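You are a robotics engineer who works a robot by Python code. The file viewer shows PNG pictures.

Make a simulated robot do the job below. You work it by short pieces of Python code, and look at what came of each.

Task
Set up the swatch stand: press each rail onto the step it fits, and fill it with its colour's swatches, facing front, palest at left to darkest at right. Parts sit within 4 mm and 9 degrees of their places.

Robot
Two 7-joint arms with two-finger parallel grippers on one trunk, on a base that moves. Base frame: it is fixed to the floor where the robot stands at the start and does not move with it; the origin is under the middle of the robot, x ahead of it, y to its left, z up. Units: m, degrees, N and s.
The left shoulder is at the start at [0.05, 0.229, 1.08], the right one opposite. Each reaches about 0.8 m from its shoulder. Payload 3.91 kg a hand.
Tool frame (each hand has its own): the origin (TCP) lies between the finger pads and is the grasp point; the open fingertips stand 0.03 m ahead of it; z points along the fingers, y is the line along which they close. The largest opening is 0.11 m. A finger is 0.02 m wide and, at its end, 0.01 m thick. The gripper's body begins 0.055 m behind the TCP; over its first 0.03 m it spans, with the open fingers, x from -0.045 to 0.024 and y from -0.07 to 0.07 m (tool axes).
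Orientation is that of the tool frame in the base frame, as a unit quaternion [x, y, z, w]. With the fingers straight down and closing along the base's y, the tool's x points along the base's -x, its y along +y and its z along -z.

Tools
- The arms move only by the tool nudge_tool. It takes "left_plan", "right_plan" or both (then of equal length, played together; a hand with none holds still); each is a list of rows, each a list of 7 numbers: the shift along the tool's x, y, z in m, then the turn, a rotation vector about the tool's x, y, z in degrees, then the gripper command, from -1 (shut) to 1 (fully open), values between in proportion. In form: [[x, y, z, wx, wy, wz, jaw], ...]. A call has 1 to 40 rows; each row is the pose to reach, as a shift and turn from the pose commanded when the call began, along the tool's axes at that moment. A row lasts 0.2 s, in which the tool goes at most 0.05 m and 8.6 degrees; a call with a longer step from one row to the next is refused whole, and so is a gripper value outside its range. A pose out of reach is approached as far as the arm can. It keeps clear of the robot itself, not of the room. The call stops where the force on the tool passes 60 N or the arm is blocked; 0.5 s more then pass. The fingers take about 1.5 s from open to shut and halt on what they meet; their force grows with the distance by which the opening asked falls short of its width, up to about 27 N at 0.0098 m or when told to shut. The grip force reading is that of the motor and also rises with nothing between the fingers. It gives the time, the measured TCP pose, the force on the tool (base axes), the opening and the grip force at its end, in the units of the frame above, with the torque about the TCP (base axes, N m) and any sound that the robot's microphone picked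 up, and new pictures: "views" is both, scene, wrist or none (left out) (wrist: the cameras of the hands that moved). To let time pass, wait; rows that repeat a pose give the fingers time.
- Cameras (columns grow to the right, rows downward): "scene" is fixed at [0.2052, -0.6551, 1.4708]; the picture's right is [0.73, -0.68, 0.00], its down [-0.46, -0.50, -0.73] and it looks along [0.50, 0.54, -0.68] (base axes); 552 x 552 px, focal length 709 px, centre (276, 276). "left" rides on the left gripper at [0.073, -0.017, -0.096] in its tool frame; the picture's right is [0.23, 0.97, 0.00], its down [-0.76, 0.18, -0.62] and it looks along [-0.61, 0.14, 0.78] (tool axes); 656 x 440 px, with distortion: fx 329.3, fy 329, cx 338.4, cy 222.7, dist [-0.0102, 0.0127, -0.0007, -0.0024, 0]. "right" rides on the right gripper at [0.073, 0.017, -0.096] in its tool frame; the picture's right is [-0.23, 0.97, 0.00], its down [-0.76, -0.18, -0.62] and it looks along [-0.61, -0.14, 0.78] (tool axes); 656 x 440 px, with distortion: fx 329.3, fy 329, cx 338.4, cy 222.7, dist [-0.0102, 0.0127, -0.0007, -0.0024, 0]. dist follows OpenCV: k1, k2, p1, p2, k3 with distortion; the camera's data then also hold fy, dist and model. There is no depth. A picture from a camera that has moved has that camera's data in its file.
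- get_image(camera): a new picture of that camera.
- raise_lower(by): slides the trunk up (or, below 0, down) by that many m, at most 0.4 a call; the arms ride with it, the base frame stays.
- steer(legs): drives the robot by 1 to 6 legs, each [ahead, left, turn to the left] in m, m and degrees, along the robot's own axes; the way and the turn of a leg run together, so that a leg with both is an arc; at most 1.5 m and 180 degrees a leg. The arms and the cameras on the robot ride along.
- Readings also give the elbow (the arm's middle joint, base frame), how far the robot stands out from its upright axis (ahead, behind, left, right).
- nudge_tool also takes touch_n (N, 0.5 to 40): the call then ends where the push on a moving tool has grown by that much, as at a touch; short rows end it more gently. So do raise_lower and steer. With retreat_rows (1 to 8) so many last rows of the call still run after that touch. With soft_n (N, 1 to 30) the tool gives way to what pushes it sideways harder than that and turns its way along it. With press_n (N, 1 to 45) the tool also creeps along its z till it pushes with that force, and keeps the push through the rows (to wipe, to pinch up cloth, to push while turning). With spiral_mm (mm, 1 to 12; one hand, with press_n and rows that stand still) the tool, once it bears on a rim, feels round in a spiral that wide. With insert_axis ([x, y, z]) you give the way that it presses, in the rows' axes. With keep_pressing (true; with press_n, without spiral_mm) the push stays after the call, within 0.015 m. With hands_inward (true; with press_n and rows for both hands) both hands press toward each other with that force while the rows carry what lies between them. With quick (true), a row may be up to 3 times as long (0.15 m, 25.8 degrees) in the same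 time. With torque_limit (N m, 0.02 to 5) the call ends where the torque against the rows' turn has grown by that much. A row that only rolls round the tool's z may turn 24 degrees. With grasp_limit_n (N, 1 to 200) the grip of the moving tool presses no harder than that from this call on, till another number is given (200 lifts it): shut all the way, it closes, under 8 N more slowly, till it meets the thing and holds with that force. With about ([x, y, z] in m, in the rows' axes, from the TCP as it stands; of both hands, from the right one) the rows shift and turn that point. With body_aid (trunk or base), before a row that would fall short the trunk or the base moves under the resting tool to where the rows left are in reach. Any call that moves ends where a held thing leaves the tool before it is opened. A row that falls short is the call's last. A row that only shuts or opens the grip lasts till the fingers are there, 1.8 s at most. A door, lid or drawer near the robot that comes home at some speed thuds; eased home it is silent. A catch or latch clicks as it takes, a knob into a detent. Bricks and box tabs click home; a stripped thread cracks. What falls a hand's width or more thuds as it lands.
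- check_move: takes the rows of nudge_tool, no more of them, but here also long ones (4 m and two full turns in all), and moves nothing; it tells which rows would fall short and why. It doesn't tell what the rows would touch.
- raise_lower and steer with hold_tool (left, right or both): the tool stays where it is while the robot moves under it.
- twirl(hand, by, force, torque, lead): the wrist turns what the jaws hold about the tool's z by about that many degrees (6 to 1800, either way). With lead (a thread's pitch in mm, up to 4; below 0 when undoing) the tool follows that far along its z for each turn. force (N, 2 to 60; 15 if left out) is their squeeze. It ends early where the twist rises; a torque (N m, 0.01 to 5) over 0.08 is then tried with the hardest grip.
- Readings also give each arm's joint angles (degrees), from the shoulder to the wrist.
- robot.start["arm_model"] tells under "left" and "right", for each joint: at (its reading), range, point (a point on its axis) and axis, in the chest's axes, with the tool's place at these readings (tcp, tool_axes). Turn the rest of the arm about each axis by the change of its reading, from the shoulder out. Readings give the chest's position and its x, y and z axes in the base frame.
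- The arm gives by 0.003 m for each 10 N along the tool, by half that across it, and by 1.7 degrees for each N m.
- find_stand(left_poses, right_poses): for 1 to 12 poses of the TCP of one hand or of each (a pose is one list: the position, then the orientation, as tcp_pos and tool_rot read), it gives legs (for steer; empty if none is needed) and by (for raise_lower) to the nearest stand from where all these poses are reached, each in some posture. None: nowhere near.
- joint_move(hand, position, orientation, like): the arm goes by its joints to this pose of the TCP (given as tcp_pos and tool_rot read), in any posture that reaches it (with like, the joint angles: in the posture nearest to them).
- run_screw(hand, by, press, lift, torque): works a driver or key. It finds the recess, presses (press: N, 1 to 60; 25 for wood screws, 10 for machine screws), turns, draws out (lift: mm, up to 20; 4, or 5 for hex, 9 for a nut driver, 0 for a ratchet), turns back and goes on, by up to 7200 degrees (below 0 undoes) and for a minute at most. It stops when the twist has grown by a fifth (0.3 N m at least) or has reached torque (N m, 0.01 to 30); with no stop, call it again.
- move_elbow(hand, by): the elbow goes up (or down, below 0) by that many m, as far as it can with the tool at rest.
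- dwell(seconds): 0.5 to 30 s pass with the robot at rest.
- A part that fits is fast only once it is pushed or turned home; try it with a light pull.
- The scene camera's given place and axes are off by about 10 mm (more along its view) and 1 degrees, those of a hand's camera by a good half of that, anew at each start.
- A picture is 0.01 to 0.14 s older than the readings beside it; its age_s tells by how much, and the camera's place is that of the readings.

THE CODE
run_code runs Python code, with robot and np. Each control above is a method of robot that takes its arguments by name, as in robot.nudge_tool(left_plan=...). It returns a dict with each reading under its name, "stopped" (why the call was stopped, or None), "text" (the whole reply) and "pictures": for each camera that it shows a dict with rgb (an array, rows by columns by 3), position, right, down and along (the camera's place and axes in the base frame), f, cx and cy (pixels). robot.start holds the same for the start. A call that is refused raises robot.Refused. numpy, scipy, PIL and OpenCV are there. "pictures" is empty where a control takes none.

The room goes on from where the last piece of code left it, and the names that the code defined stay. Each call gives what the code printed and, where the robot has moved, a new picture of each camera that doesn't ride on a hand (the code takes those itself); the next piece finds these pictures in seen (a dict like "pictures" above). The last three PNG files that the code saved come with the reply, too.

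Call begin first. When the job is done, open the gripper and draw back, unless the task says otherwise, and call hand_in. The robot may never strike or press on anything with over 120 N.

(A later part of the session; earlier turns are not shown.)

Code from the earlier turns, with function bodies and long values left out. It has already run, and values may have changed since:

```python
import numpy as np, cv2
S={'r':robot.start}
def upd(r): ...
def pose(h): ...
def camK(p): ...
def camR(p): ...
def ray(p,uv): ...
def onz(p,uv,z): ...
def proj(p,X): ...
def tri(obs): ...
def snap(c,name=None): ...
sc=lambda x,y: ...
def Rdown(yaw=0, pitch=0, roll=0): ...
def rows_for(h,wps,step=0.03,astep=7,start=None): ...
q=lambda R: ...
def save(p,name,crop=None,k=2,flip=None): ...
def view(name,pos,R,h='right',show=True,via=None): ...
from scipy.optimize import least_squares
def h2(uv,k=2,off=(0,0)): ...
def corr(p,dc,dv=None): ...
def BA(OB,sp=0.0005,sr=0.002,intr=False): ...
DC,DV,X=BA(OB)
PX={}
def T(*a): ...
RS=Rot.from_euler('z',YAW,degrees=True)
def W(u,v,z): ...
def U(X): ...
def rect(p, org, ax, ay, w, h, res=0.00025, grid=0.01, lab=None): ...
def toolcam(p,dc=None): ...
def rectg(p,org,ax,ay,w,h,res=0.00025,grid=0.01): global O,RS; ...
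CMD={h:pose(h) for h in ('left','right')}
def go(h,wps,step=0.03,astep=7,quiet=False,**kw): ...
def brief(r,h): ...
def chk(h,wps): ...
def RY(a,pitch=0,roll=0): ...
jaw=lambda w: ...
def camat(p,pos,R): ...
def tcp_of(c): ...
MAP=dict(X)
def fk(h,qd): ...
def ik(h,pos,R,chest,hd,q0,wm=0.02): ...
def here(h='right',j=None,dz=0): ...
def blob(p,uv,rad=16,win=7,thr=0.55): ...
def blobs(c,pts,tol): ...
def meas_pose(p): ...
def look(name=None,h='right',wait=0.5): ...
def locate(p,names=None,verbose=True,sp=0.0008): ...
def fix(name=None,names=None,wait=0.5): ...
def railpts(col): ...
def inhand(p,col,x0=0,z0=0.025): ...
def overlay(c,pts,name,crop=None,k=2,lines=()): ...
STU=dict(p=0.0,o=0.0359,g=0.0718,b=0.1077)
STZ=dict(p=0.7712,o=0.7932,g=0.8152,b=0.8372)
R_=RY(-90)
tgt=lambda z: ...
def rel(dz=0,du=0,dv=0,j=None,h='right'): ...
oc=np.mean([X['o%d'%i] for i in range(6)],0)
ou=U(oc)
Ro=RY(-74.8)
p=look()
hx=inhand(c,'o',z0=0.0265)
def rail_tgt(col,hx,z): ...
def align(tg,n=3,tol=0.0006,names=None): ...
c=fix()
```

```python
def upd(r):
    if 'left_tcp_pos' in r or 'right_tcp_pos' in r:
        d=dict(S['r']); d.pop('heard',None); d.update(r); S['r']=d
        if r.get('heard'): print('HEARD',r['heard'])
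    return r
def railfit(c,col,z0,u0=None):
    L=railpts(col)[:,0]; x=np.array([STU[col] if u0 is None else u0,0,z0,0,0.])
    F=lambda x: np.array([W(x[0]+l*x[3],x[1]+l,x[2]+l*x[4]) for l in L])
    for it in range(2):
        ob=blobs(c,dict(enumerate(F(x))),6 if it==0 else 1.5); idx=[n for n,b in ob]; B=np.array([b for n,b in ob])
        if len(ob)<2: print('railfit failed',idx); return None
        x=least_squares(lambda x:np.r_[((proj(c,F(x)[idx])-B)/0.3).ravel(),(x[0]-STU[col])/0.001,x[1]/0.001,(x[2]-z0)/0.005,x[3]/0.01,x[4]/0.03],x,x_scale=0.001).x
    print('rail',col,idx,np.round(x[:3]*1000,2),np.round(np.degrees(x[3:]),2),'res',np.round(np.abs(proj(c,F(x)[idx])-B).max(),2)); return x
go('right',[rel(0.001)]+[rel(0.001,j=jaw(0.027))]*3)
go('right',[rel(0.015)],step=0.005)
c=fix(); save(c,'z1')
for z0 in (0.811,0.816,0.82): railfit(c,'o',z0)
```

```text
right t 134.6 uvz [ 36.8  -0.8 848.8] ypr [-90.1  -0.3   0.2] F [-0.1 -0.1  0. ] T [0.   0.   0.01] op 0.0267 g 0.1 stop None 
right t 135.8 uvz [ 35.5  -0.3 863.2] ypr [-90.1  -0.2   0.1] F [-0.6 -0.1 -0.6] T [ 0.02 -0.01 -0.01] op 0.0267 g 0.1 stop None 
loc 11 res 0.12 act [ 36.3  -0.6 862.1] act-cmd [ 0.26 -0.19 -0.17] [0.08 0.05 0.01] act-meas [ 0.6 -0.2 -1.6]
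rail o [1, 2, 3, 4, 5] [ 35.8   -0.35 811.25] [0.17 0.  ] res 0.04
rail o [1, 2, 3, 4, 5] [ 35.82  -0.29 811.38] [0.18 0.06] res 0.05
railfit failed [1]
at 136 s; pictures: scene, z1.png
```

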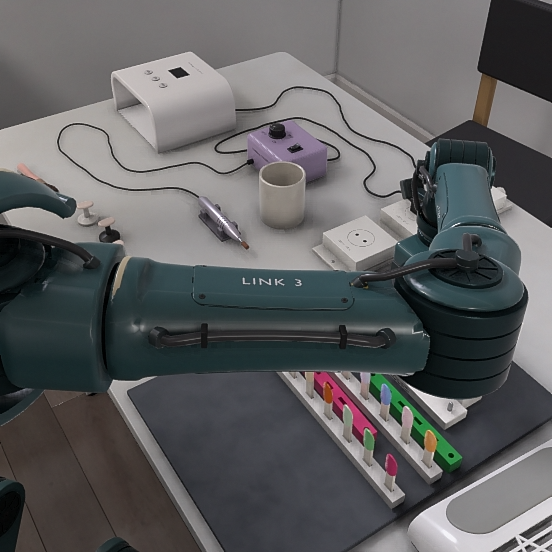

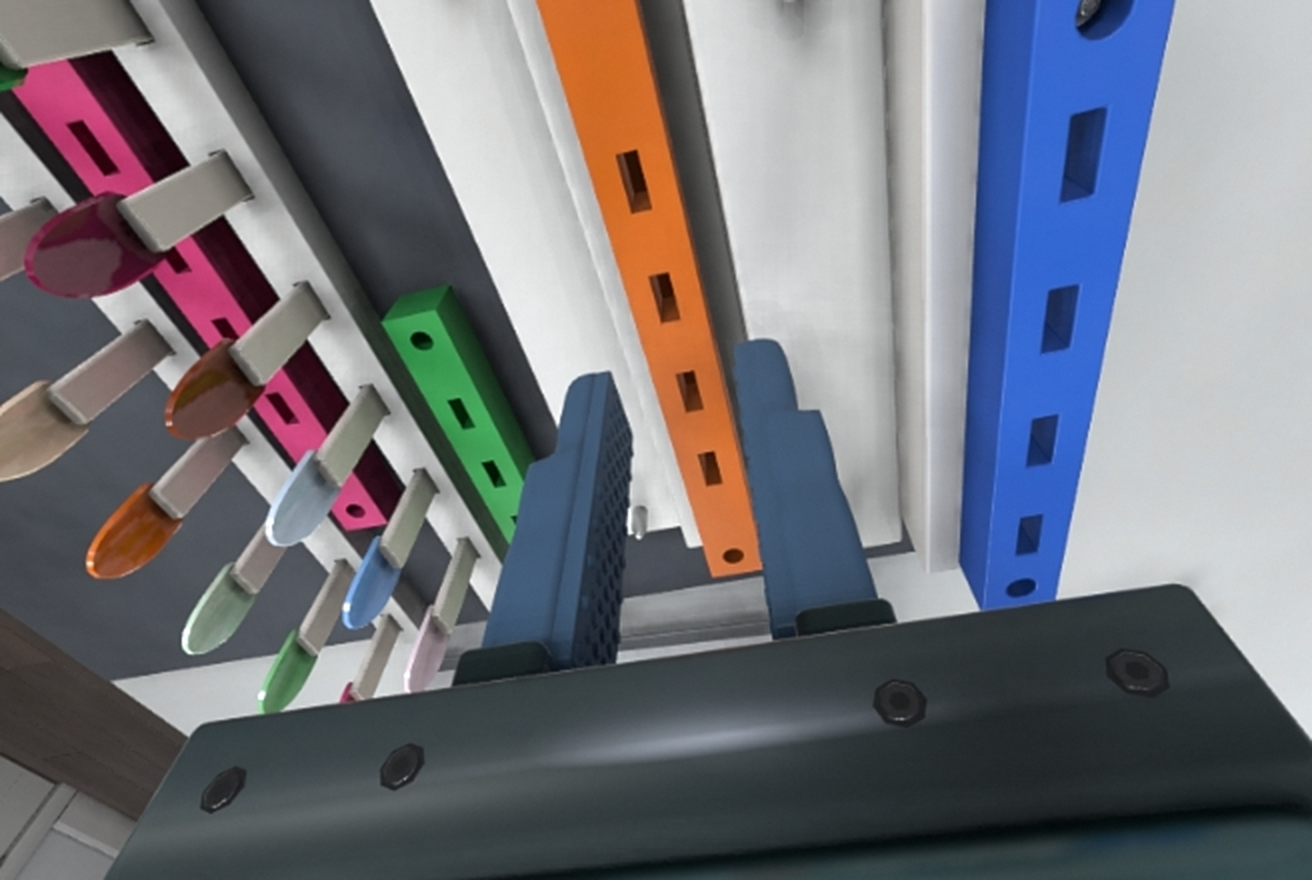

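```python
def press(col,v=0,F=15):
    zt=STZ[col]+0.018+0.03
    go('right',[(W(STU[col],v,zt+0.012),R_,-1)]*2,step=0.01,quiet=True)
    r=go('right',[(W(STU[col],v,zt-0.010),R_)],step=0.001,touch_n=F)
    r=upd(robot.dwell(seconds=0.5)); brief(r,'right')
    go('right',[rel(0.015)],step=0.005)
press('o')
```

```text
HEARD snap
right t 141.7 uvz [ 37.6   0.4 844.2] ypr [-89.5   0.1  -0.2] F [-0.5 -0.3  2.1] T [-0.03  0.01  0.01] op 0.0 g 20.9 stop stopped in row 21 (right hand): the force on the tool changed by as much as was asked; the commanded pose now lies on the row's line, as far along as the tool got {'heard': 'snap'}
right t 142.2 uvz [ 37.5   0.3 844.2] ypr [-89.6   0.2  -0.1] F [1.  1.4 1.2] T [ 0.   -0.08  0.  ] op 0.0 g 21.5 stop None 
right t 143.2 uvz [ 36.6  -1.6 857.2] ypr [-89.7   0.2  -0.3] F [ 0.  -0.2 -0.1] T [-0.01  0.02  0.03] op 0.0 g 20.9 stop None
at 143 s; pictures: scene
```

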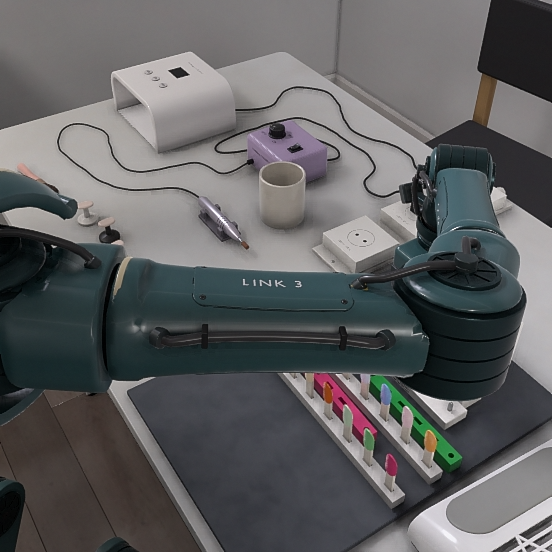

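```python
def probe(u,v,ztop,F=2.5):
    go('right',[(W(u,v,ztop+0.03+0.008),R_,-1)]*2,step=0.02,quiet=True)
    r=go('right',[(W(u,v,ztop+0.03-0.006),R_)],step=0.001,touch_n=F)
    go('right',[rel(0.010)],step=0.005,quiet=True)
for v in (0.06,-0.06): probe(STU['o'],v,0.811)
go('right',[(W(0.0,0.0,0.90),R_,jaw(0.06))]*3); c=fix(); railfit(c,'o',0.811); railfit(c,'b',0.855); save(c,'z1')
```

```text
right t 146.1 uvz [ 34.2  58.9 843.3] ypr [-90.1  -0.1   0.2] F [1.  0.3 0.7] T [0.02 0.02 0.  ] op 0.0 g 21.1 stop stopped in row 6 (right hand): the force on the tool changed by as much as was asked; the commanded pose now lies on the row's line, as far along as the tool got 
right t 151.0 uvz [ 35.9 -58.4 842.5] ypr [-90.    0.2  -0.3] F [-0.3 -0.2 -0.2] T [-0.01 -0.02  0.  ] op 0.0 g 20.9 stop stopped in row 9 (right hand): the force on the tool changed by as much as was asked; the commanded pose now lies on the row's line, as far along as the tool got 
right t 153.1 uvz [  0.5  -0.7 899.4] ypr [-90.1   0.    0.2] F [-0.3  0.   0.2] T [ 0.02  0.   -0.02] op 0.0597 g 0.1 stop None 
loc 13 res 0.11 act [ -0.3  -0.7 898.9] act-cmd [-0.32 -0.69 -1.05] [ 0.06 -0.12 -0.05] act-meas [-0.5  0.2 -0.4]
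rail o [1, 2, 3] [ 35.65  -0.02 811.02] [ 0.19 -0.03] res 0.03
rail b [1, 2, 3, 4, 5] [107.77  -0.05 854.94] [ 0.03 -0.11] res 0.18
at 154 s; pictures: scene, z1.png
```

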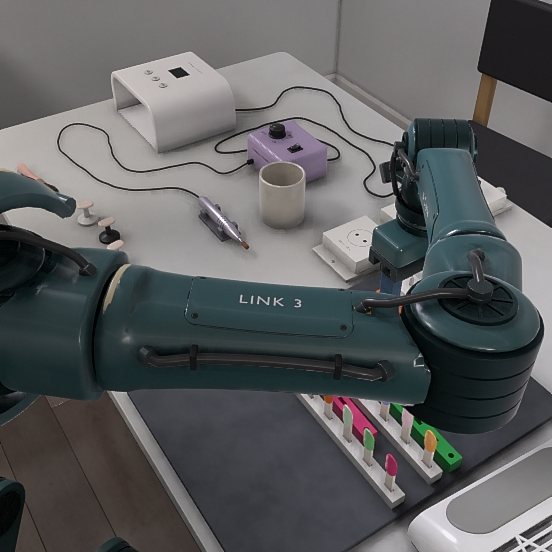

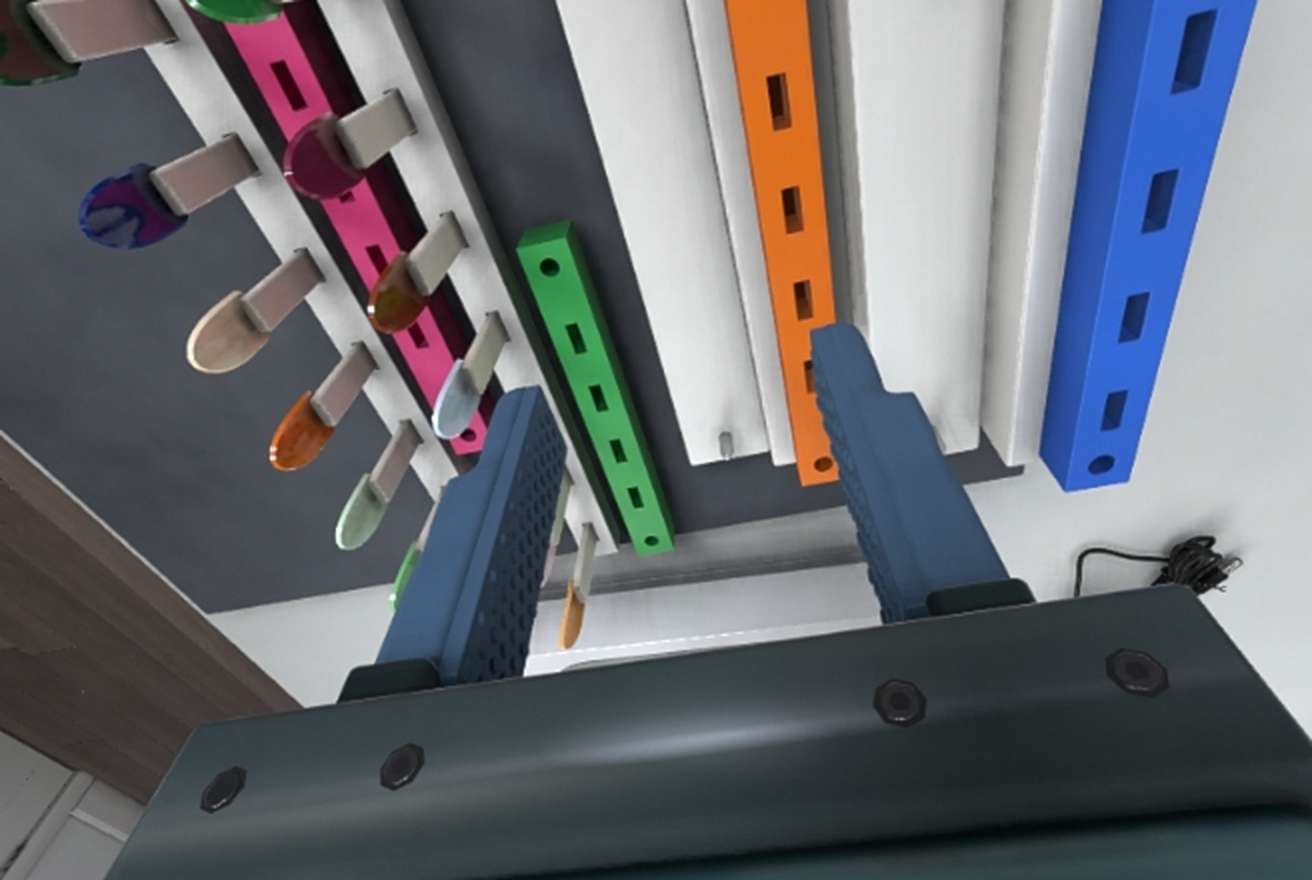

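```python
for i,l in enumerate(railpts('o')): MAP['o%d'%i]=W(0.0357+l[0]*0.002,l[0],0.811)
go('right',[(W(-0.045,-0.076,0.90),R_,jaw(0.025))]*2)
c=align((W(-0.045,-0.076,0.872),R_),tol=0.001); print(S['r']['right_opening'])
go('right',[(W(-0.045,-0.076,0.812),R_)],step=0.004,touch_n=3); c=fix(); save(c,'z1')
```

```text
right t 154.7 uvz [-44.3 -75.6 901.6] ypr [-90.1   0.2   0.1] F [-0.5 -0.2  0.4] T [ 0.06  0.01 -0.01] op 0.0248 g 0.0 stop None 
loc 8 res 0.14 act [-44.7 -75.5 872.3] act-cmd [0.26 0.53 0.29] [-0.02 -0.2  -0.08] act-meas [-1.4  0.1 -1.5]
0.0248
right t 159.9 uvz [-43.9 -77.8 810.4] ypr [-90.1  -0.3  -0.1] F [-0.1  0.4 -0.2] T [ 0.02  0.   -0.02] op 0.0248 g 0.0 stop None 
loc 9 res 0.32 act [-44.9 -76.3 811.6] act-cmd [ 0.07 -0.29 -0.39] [-0.39  0.17 -0.08] act-meas [-0.5  0.5  0.4]
at 160 s; pictures: scene, z1.png
```

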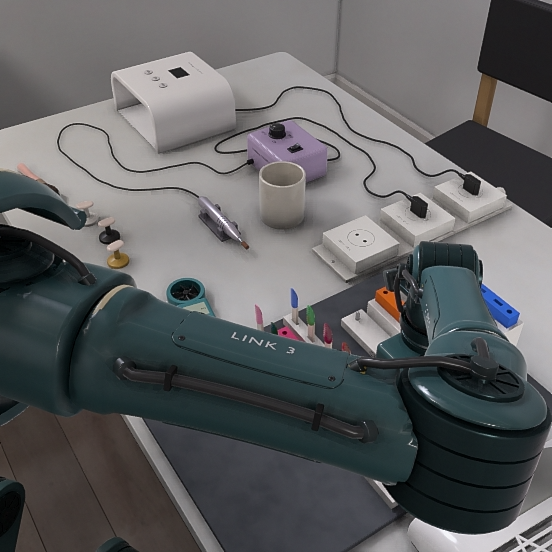

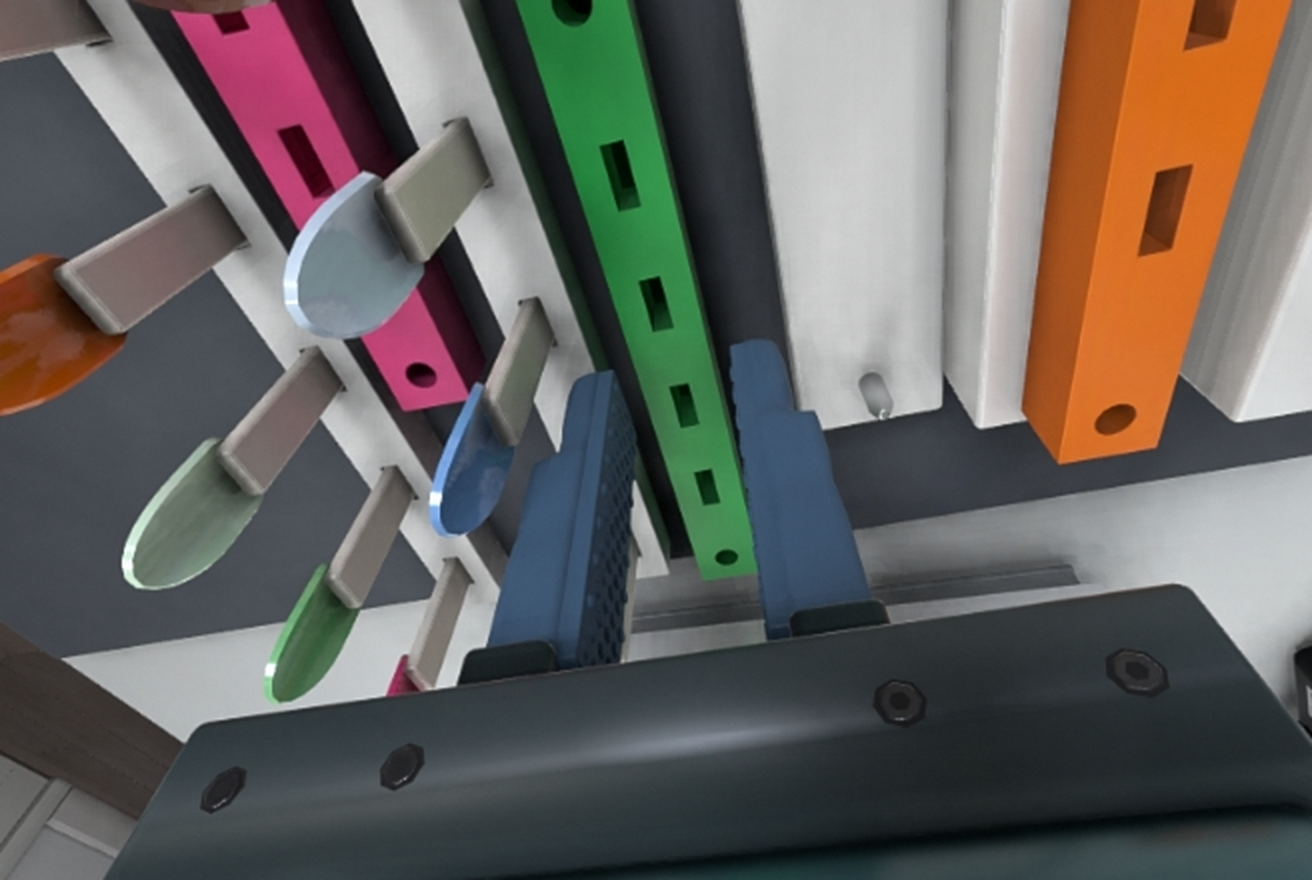

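```python
go('right',[(W(-0.045,-0.076,0.8025),R_)],step=0.001,touch_n=3); c=fix(); brief(S['r'],'right')
```

```text
right t 162.6 uvz [-45.2 -77.2 803.8] ypr [-90.    0.    0.3] F [ 0.6 -0.5 -1. ] T [-0.04  0.   -0.01] op 0.0248 g 0.0 stop None 
loc 9 res 0.36 act [-45.2 -76.6 803.1] act-cmd [-0.2  -0.64  0.6 ] [ 0.03 -0.17 -0.05] act-meas [ 0.2  0.8 -0.1]
right t 163.1 uvz [-45.3 -77.2 803.7] ypr [-90.    0.    0.3] F [-0.  -0.3 -0.6] T [-0.01 -0.    0.01] op 0.0248 g 0.0 stop None
at 163 s; pictures: scene
```

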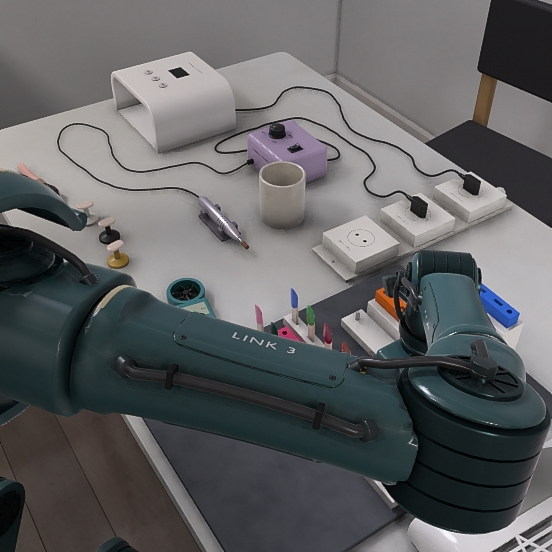

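```python
go('right',[rel(-0.001)]*2,step=0.001,touch_n=2); c=fix()
go('right',[here(j=-1)]*2)
for i in range(6): MAP.pop('g%d'%i)
go('right',[rel(0.012)],step=0.002); c=fix(); hx=inhand(c,'g',x0=0.006,z0=0.0265); save(c,'z1')
```

```text
right t 163.8 uvz [-44.5 -77.5 803. ] ypr [-90.    0.    0.3] F [-0.5 -0.3 -0.2] T [ 0.03 -0.01  0.01] op 0.0248 g 0.1 stop None 
loc 8 res 0.27 act [-44.6 -75.9 802. ] act-cmd [ 0.6   0.7  -0.13] [-0.05 -0.03  0.06] act-meas [-0.4  0.8 -0.6]
right t 165.2 uvz [-44.6 -77.4 802.9] ypr [-90.    0.    0.3] F [-1.2 -0.3  0.2] T [-0.02  0.01 -0.03] op 0.0171 g 27.4 stop None 
right t 166.8 uvz [-44.  -76.4 815.5] ypr [-90.    0.    0.3] F [-0.  -1.1  0.2] T [-0.01 -0.   -0.02] op 0.0171 g 27.2 stop None 
loc 2 res 0.06 act [-44.7 -75.5 814.3] act-cmd [-0.09  0.44  0.32] [ 0.06 -0.05 -0.  ] act-meas [-0.6  0.9 -0.3]
inhand [1, 2, 3, 4] [ 5.28 -0.29 26.84] [-0.04 -0.03] res 0.11
at 167 s; pictures: scene, z1.png
```

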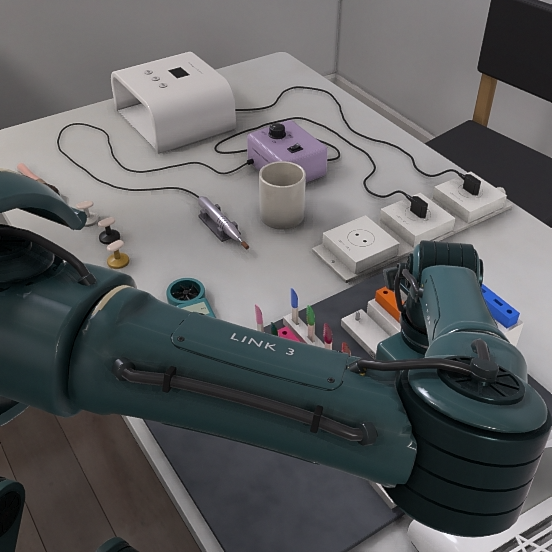

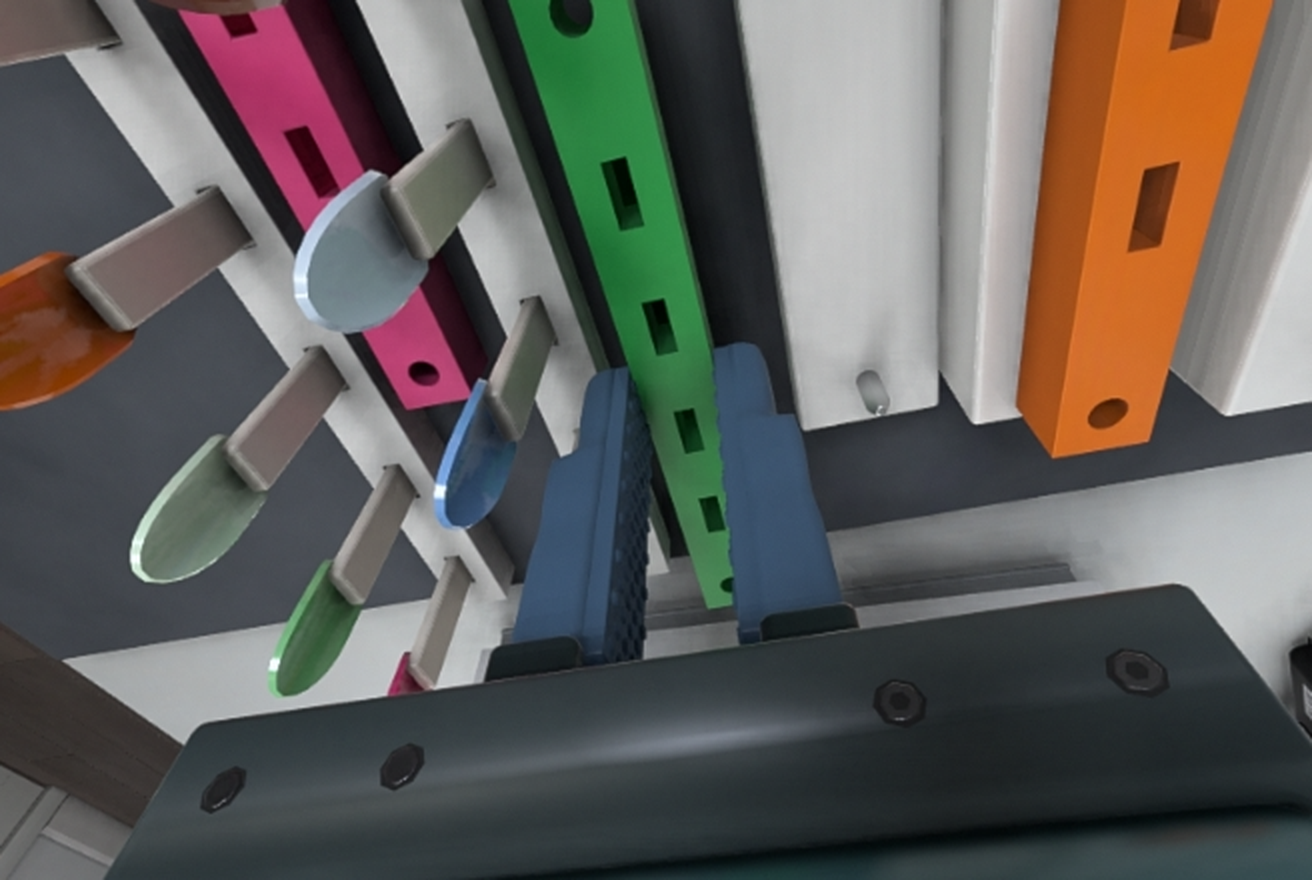

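```python
go('right',[(W(-0.040,-0.076,0.85),R_),(W(-0.04,-0.076,0.915),R_),rail_tgt('g',hx,0.915),rail_tgt('g',hx,0.885)],step=0.015)
c=fix(); hx=inhand(c,'g',x0=0.0053,z0=0.0268)
c=align(rail_tgt('g',hx,0.879),tol=0.0008)
r=go('right',[rail_tgt('g',hx,0.860)],step=0.001,touch_n=3)
c=fix(); brief(S['r'],'right'); inhand(c,'g',x0=0.0053,z0=0.0268); overlay(c,list(PX.values()),'z2')
```

```text
right t 171.7 uvz [ 73.6  -5.6 884.3] ypr [-90.1   0.3  -0.2] F [-0.2  0.3 -0.6] T [-0.04  0.02 -0.02] op 0.0171 g 27.5 stop None 
loc 11 res 0.11 act [ 72.8  -5.8 884.3] act-cmd [ 0.75 -0.48 -0.74] [ 0.41  0.33 -0.1 ] act-meas [-0.1 -0.  -0.8]
inhand [1, 2, 3, 4] [ 5.23 -0.28 26.86] [-0.07 -0.03] res 0.07
loc 10 res 0.11 act [ 72.   -5.7 879.2] act-cmd [-0.08 -0.51  0.22] [-0.28  0.18 -0.09] act-meas [ 0.5  0.3 -0.3]
right t 177.1 uvz [ 72.3  -5.2 868.9] ypr [-90.1   0.    0.2] F [-0.6 -0.7  1.4] T [-0.01 -0.02  0.01] op 0.0171 g 26.9 stop stopped in row 16 (right hand): the force on the tool changed by as much as was asked; the commanded pose now lies on the row's line, as far along as the tool got 
loc 10 res 0.12 act [ 71.4  -5.8 867.9] act-cmd [-0.96 -0.62 -1.02] [0.1  0.04 0.03] act-meas [-0.9 -0.5 -1. ]
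right t 177.6 uvz [ 72.1  -5.4 868.9] ypr [-90.1   0.1   0.2] F [ 0.7  0.4 -0.7] T [ 0.   -0.08 -0.01] op 0.0171 g 27.2 stop None 
inhand [1, 2, 3, 4] [ 5.25 -0.22 26.78] [-0.07 -0.06] res 0.09
at 178 s; pictures: scene, z2.png
```

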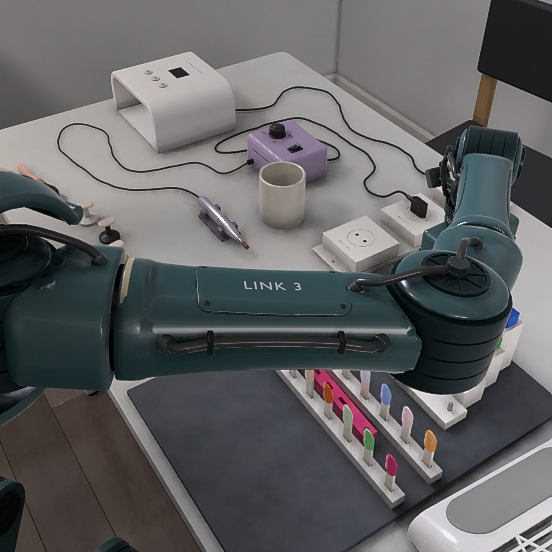

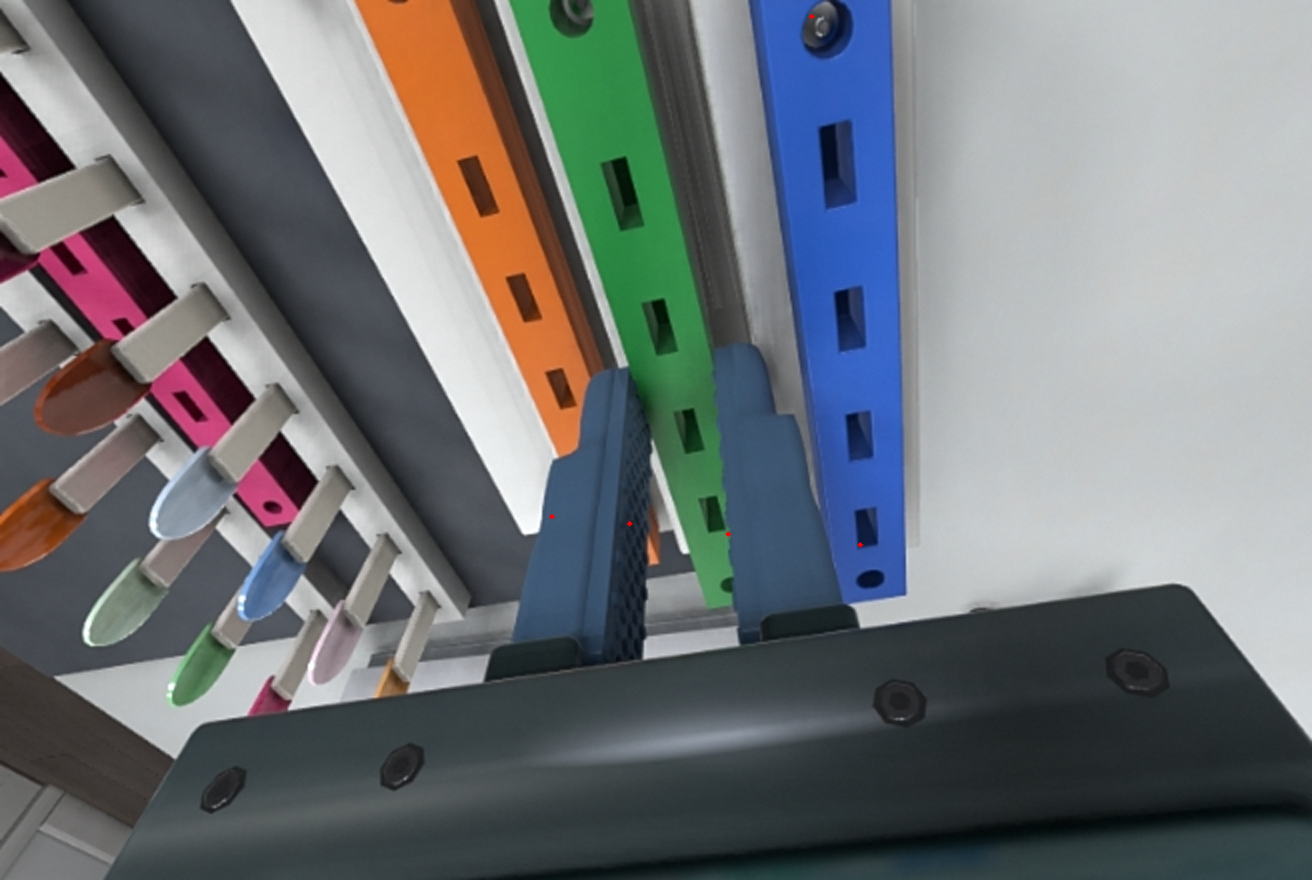

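```python
go('right',[rel(0.0005)]+[rel(0.0005,j=jaw(0.024))]*3)
go('right',[rel(0.015)],step=0.005)
c=fix(); railfit(c,'g',0.833)
press('g',F=12)
go('right',[(W(0.05,0.0,0.91),R_,jaw(0.06))]*3); c=fix(); railfit(c,'o',0.811); railfit(c,'g',0.833); railfit(c,'b',0.855); save(c,'z1')
```

```text
right t 178.6 uvz [ 72.1  -5.5 868.9] ypr [-90.1   0.1   0.2] F [ 0.8 -0.3 -0.8] T [ 0.02 -0.02 -0.01] op 0.0244 g 0.0 stop None 
right t 179.9 uvz [ 72.9  -6.  883.6] ypr [-90.1   0.1   0.2] F [0.4 0.2 0.7] T [0.05 0.01 0.02] op 0.0244 g 0.1 stop None 
loc 8 res 0.1 act [ 71.6  -5.5 883.3] act-cmd [ 0.23  0.28 -0.12] [ 0.02 -0.03  0.01] act-meas [-0.6  0.6 -0.2]
rail g [1, 2, 3, 4, 5] [ 71.8   -0.46 833.13] [ 0.16 -0.08] res 0.04
HEARD snap
right t 185.4 uvz [ 73.3  -0.2 865.5] ypr [-89.8  -0.3   0. ] F [-0.5 -0.1  2.5] T [0.04 0.02 0.03] op 0.0 g 19.7 stop stopped in row 20 (right hand): the force on the tool changed by as much as was asked; the commanded pose now lies on the row's line, as far along as the tool got {'heard': 'snap'}
right t 186.0 uvz [ 73.3  -0.2 865.5] ypr [-89.8  -0.3   0. ] F [ 0.5 -0.2  2.1] T [0.04 0.01 0.01] op 0.0 g 19.9 stop None 
right t 187.2 uvz [ 72.8  -0.  877.9] ypr [-89.8  -0.3   0. ] F [0.1 0.1 0.5] T [0.04 0.01 0.01] op 0.0 g 19.8 stop None 
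right t 188.1 uvz [ 47.7   1.2 909.8] ypr [-89.8   0.4   0. ] F [0.7 0.2 0. ] T [-0.01 -0.02  0.  ] op 0.0598 g 0.1 stop None 
loc 11 res 0.07 act [ 47.3   0.7 908.9] act-cmd [-2.74  0.67 -1.11] [0.44 0.05 0.23] act-meas [ 0.3  0.  -0.1]
rail o [1, 2, 3, 4, 5] [ 35.64  -0.   810.93] [ 0.16 -0.2 ] res 0.03
rail g [1, 2, 3, 4, 5] [ 71.67  -0.03 833.12] [ 0.09 -0.18] res 0.07
rail b [1, 2, 3] [107.71   0.03 855.07] [-0.01 -0.  ] res 0.03
at 189 s; pictures: scene, z1.png
```

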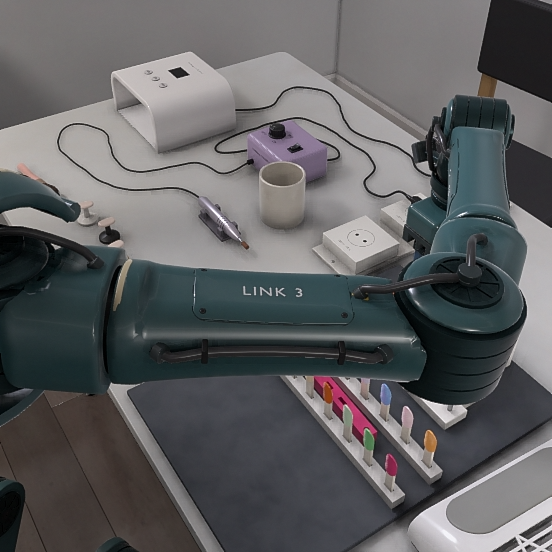

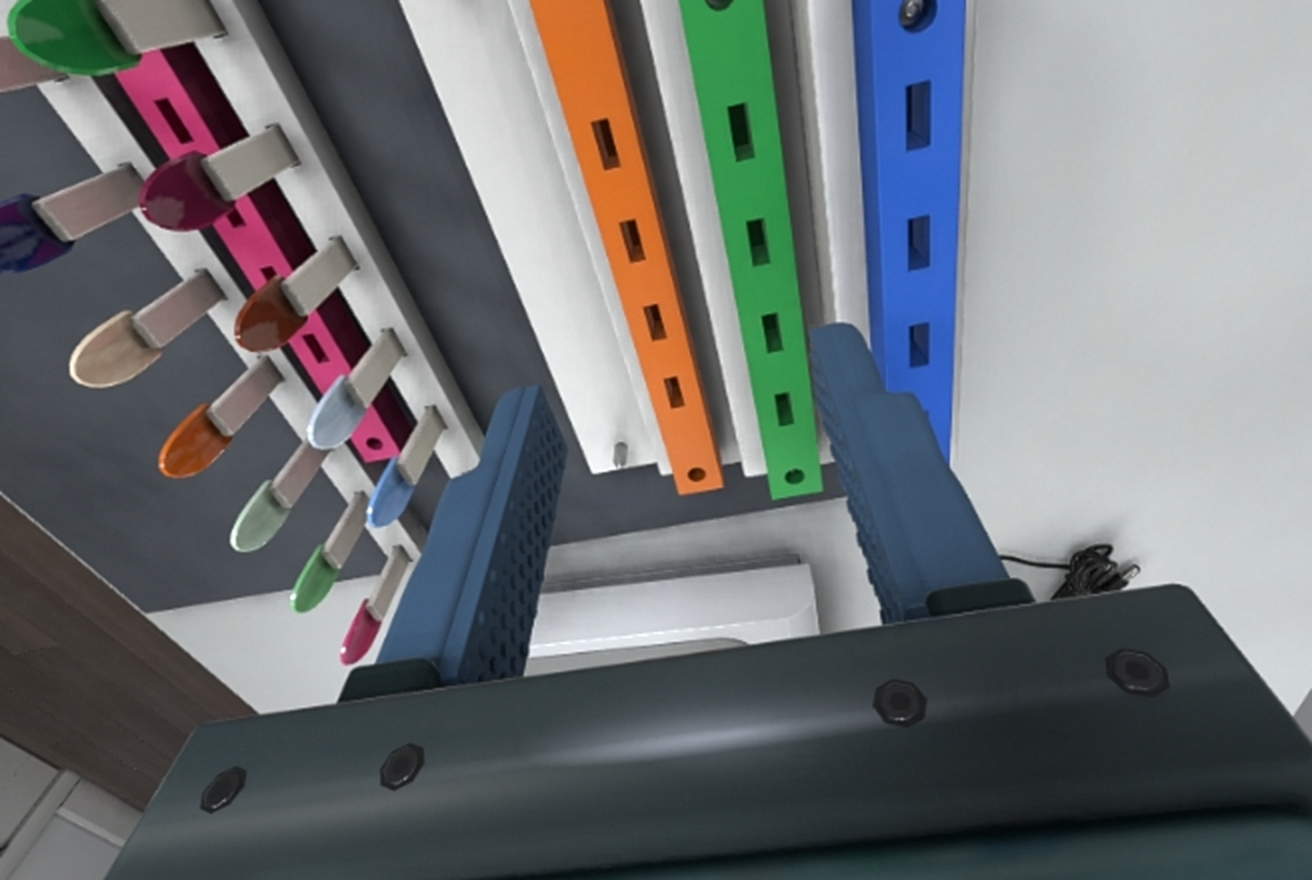

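```python
for i,l in enumerate(railpts('g')): MAP['g%d'%i]=W(0.0717+l[0]*0.001,l[0],0.833)
Rp=RY(-91.5)
go('right',[(W(-0.1025,0.038,0.91),Rp,jaw(0.0235))]*2)
c=align((W(-0.1025,0.038,0.875),Rp),tol=0.0006,n=4); print(S['r']['right_opening'])
go('right',[(W(-0.1025,0.038,0.842),Rp)],step=0.003,touch_n=2); c=fix(); save(c,'z1')
```

```text
right t 190.3 uvz [-100.4   37.1  908.8] ypr [-91.7  -0.6   0.1] F [-0.3 -0.5  0.1] T [-0.05  0.   -0.04] op 0.024 g 0.0 stop None 
loc 10 res 0.12 act [-101.4   37.2  873.3] act-cmd [ 1.11 -0.76 -1.75] [-0.55 -0.09 -0.18] act-meas [-1.3  0.1 -1.4]
loc 9 res 0.09 act [-102.4   37.9  874.9] act-cmd [ 0.12 -0.06 -0.05] [ 0.14  0.07 -0.21] act-meas [ 0.4  1.  -1.7]
0.024
right t 195.8 uvz [-101.6   39.   843.9] ypr [-91.3   0.1   0.1] F [-0.1  0.1 -0.2] T [0.   0.   0.03] op 0.024 g 0.1 stop None 
loc 6 res 0.1 act [-101.8   38.6  841.9] act-cmd [ 0.74  0.55 -0.09] [0.1  0.01 0.32] act-meas [-0.6  0.1 -1.5]
at 196 s; pictures: scene, z1.png
```

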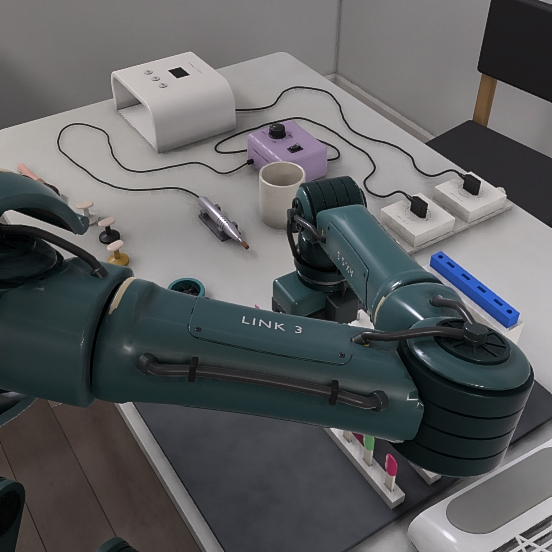

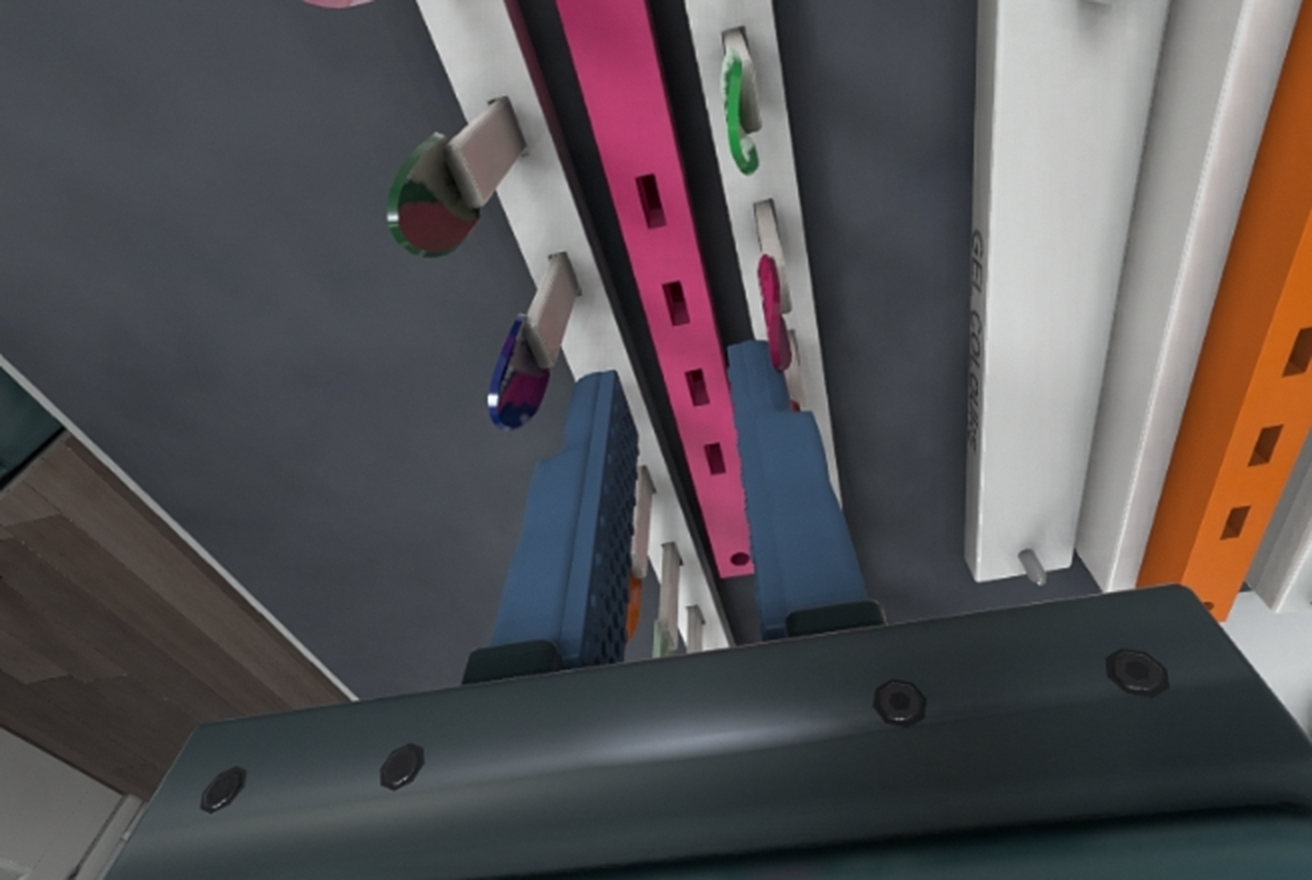

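```python
go('right',[(W(-0.1028,0.038,0.812),Rp)],step=0.002,touch_n=2); c=fix(); save(c,'z1')
```

```text
right t 198.6 uvz [-100.2   38.7  830. ] ypr [-91.3   0.1   0.1] F [ 0.4 -0.4  0.2] T [ 0.   -0.02  0.  ] op 0.024 g 0.1 stop stopped in row 9 (right hand): the force on the tool changed by as much as was asked; the commanded pose now lies on the row's line, as far along as the tool got 
loc 4 res 0.09 act [-102.    38.1  828.8] act-cmd [-1.74 -0.61 -1.19] [0.04 0.03 0.03] act-meas [-1.8 -0.1 -0.6]
at 199 s; pictures: scene, z1.png
```

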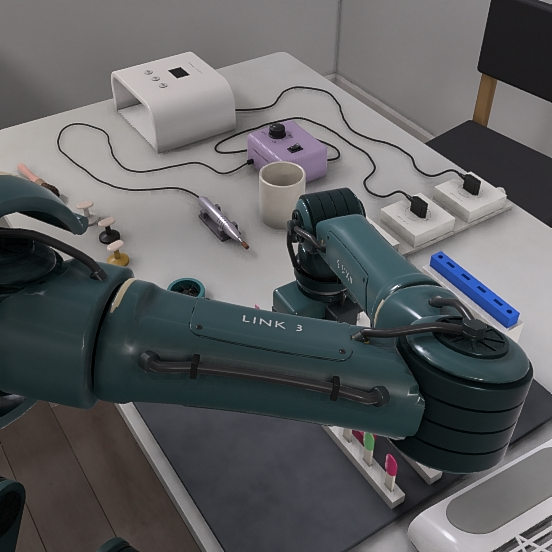

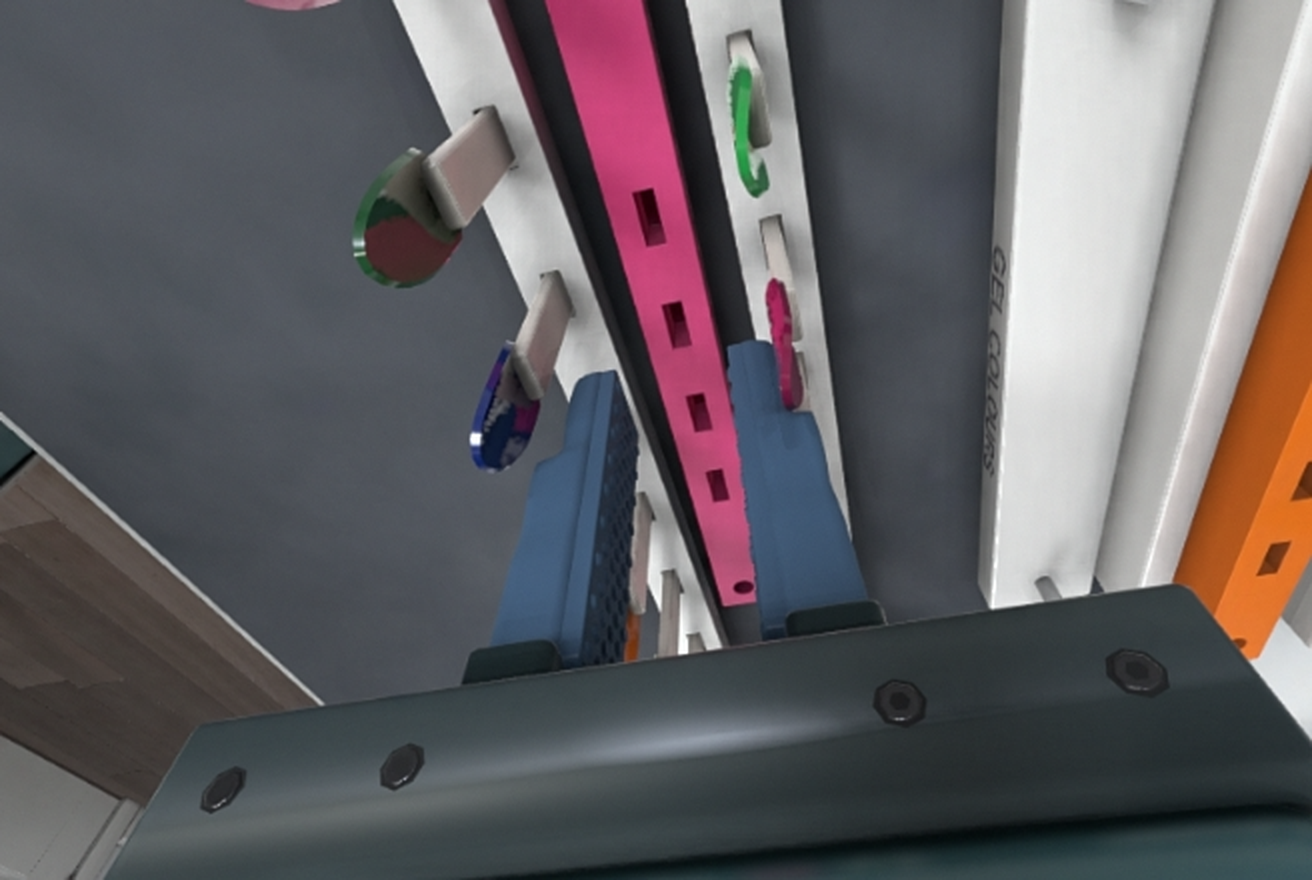

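```python
go('right',[(W(-0.1035,0.038,0.832),Rp)]*2); c=fix()
go('right',[(W(-0.1035,0.038,0.815),Rp)],step=0.001,touch_n=2.5); c=fix(); save(c,'z1')
```

```text
right t 199.7 uvz [-104.    37.5  833. ] ypr [-91.9   0.2  -0.1] F [-0.1 -0.6  0.2] T [-0.03  0.01 -0.02] op 0.024 g 0.2 stop None 
loc 5 res 0.13 act [-103.6   38.1  831.3] act-cmd [-0.11  0.09 -0.74] [ 0.13  0.07 -0.26] act-meas [ 0.2  0.7 -0.9]
right t 201.9 uvz [-104.2   38.   829.6] ypr [-91.9   0.1  -0.1] F [ 0.3 -0.4  0.7] T [-0.05  0.   -0.02] op 0.024 g 0.0 stop stopped in row 6 (right hand): the force on the tool changed by as much as was asked; the commanded pose now lies on the row's line, as far along as the tool got 
loc 5 res 0.12 act [-104.1   37.9  828.6] act-cmd [ 0.11 -0.07 -1.05] [0.08 0.03 0.13] act-meas [ 0.1 -0.3 -0.9]
at 202 s; pictures: scene, z1.png
```

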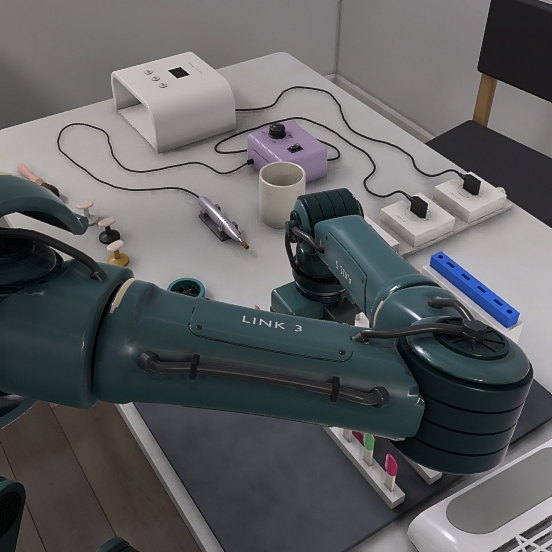

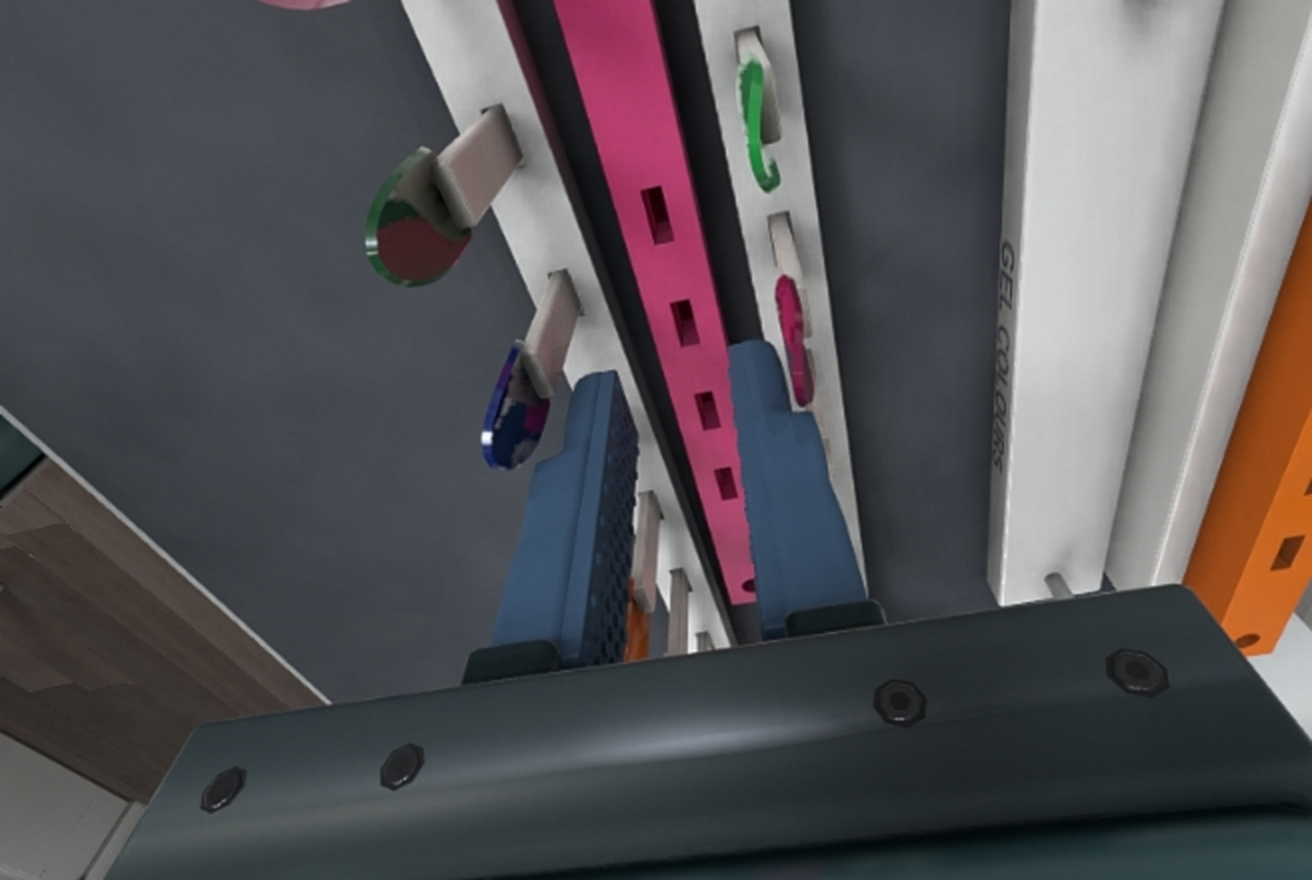

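```python
go('right',[rel(0.06)],step=0.006)
HU={1:-0.1287,2:-0.0737}
c=align((W(HU[1]-0.004,0.057,0.878),R_),tol=0.0008)
go('right',[(W(HU[1]-0.004,0.057,0.846),R_)],step=0.003,touch_n=2.5); c=fix(); save(c,'z1',(230,100,450,340),4)
r=go('right',[here(j=-1)]*3,grasp_limit_n=15); c=fix(); brief(S['r'],'right'); save(c,'z2',(230,100,450,340),4)
```

```text
right t 204.9 uvz [-103.2   37.4  888. ] ypr [-91.7   0.2  -0.1] F [ 0.1  0.4 -0.4] T [ 0.01  0.01 -0.03] op 0.024 g 0.1 stop None 
loc 5 res 0.06 act [-132.8   56.4  875.7] act-cmd [-0.1  -0.62 -2.33] [-0.04 -0.47  0.14] act-meas [ 0.  -0.3 -0.6]
right t 209.0 uvz [-132.    57.2  848.6] ypr [-89.8   0.    0. ] F [ 0.6 -0.3 -0.4] T [0.01 0.01 0.03] op 0.024 g 0.0 stop None 
loc 3 res 0.06 act [-132.7   57.1  847.2] act-cmd [-0.01  0.11  1.22] [-0.07  0.01  0.1 ] act-meas [-0.8 -0.5 -1.2]
right t 211.2 uvz [-132.1   57.2  848.5] ypr [-90.   -0.2   0.3] F [ 5.  -0.3 -0.1] T [-0.02 -0.3   0.  ] op 0.0031 g 16.4 stop None 
loc 6 res 0.16 act [-131.8   57.2  847.2] act-cmd [ 0.95  0.1  -0.02] [-0.22 -0.26 -0.05] act-meas [ 0.2 -0.7 -0.9]
right t 211.7 uvz [-132.1   57.3  848.5] ypr [-90.   -0.4   0.3] F [ 3.7 -0.6  0.1] T [-0.03 -0.28  0.01] op 0.0031 g 16.5 stop None
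at 212 s; pictures: scene, z1.png, z2.png
```

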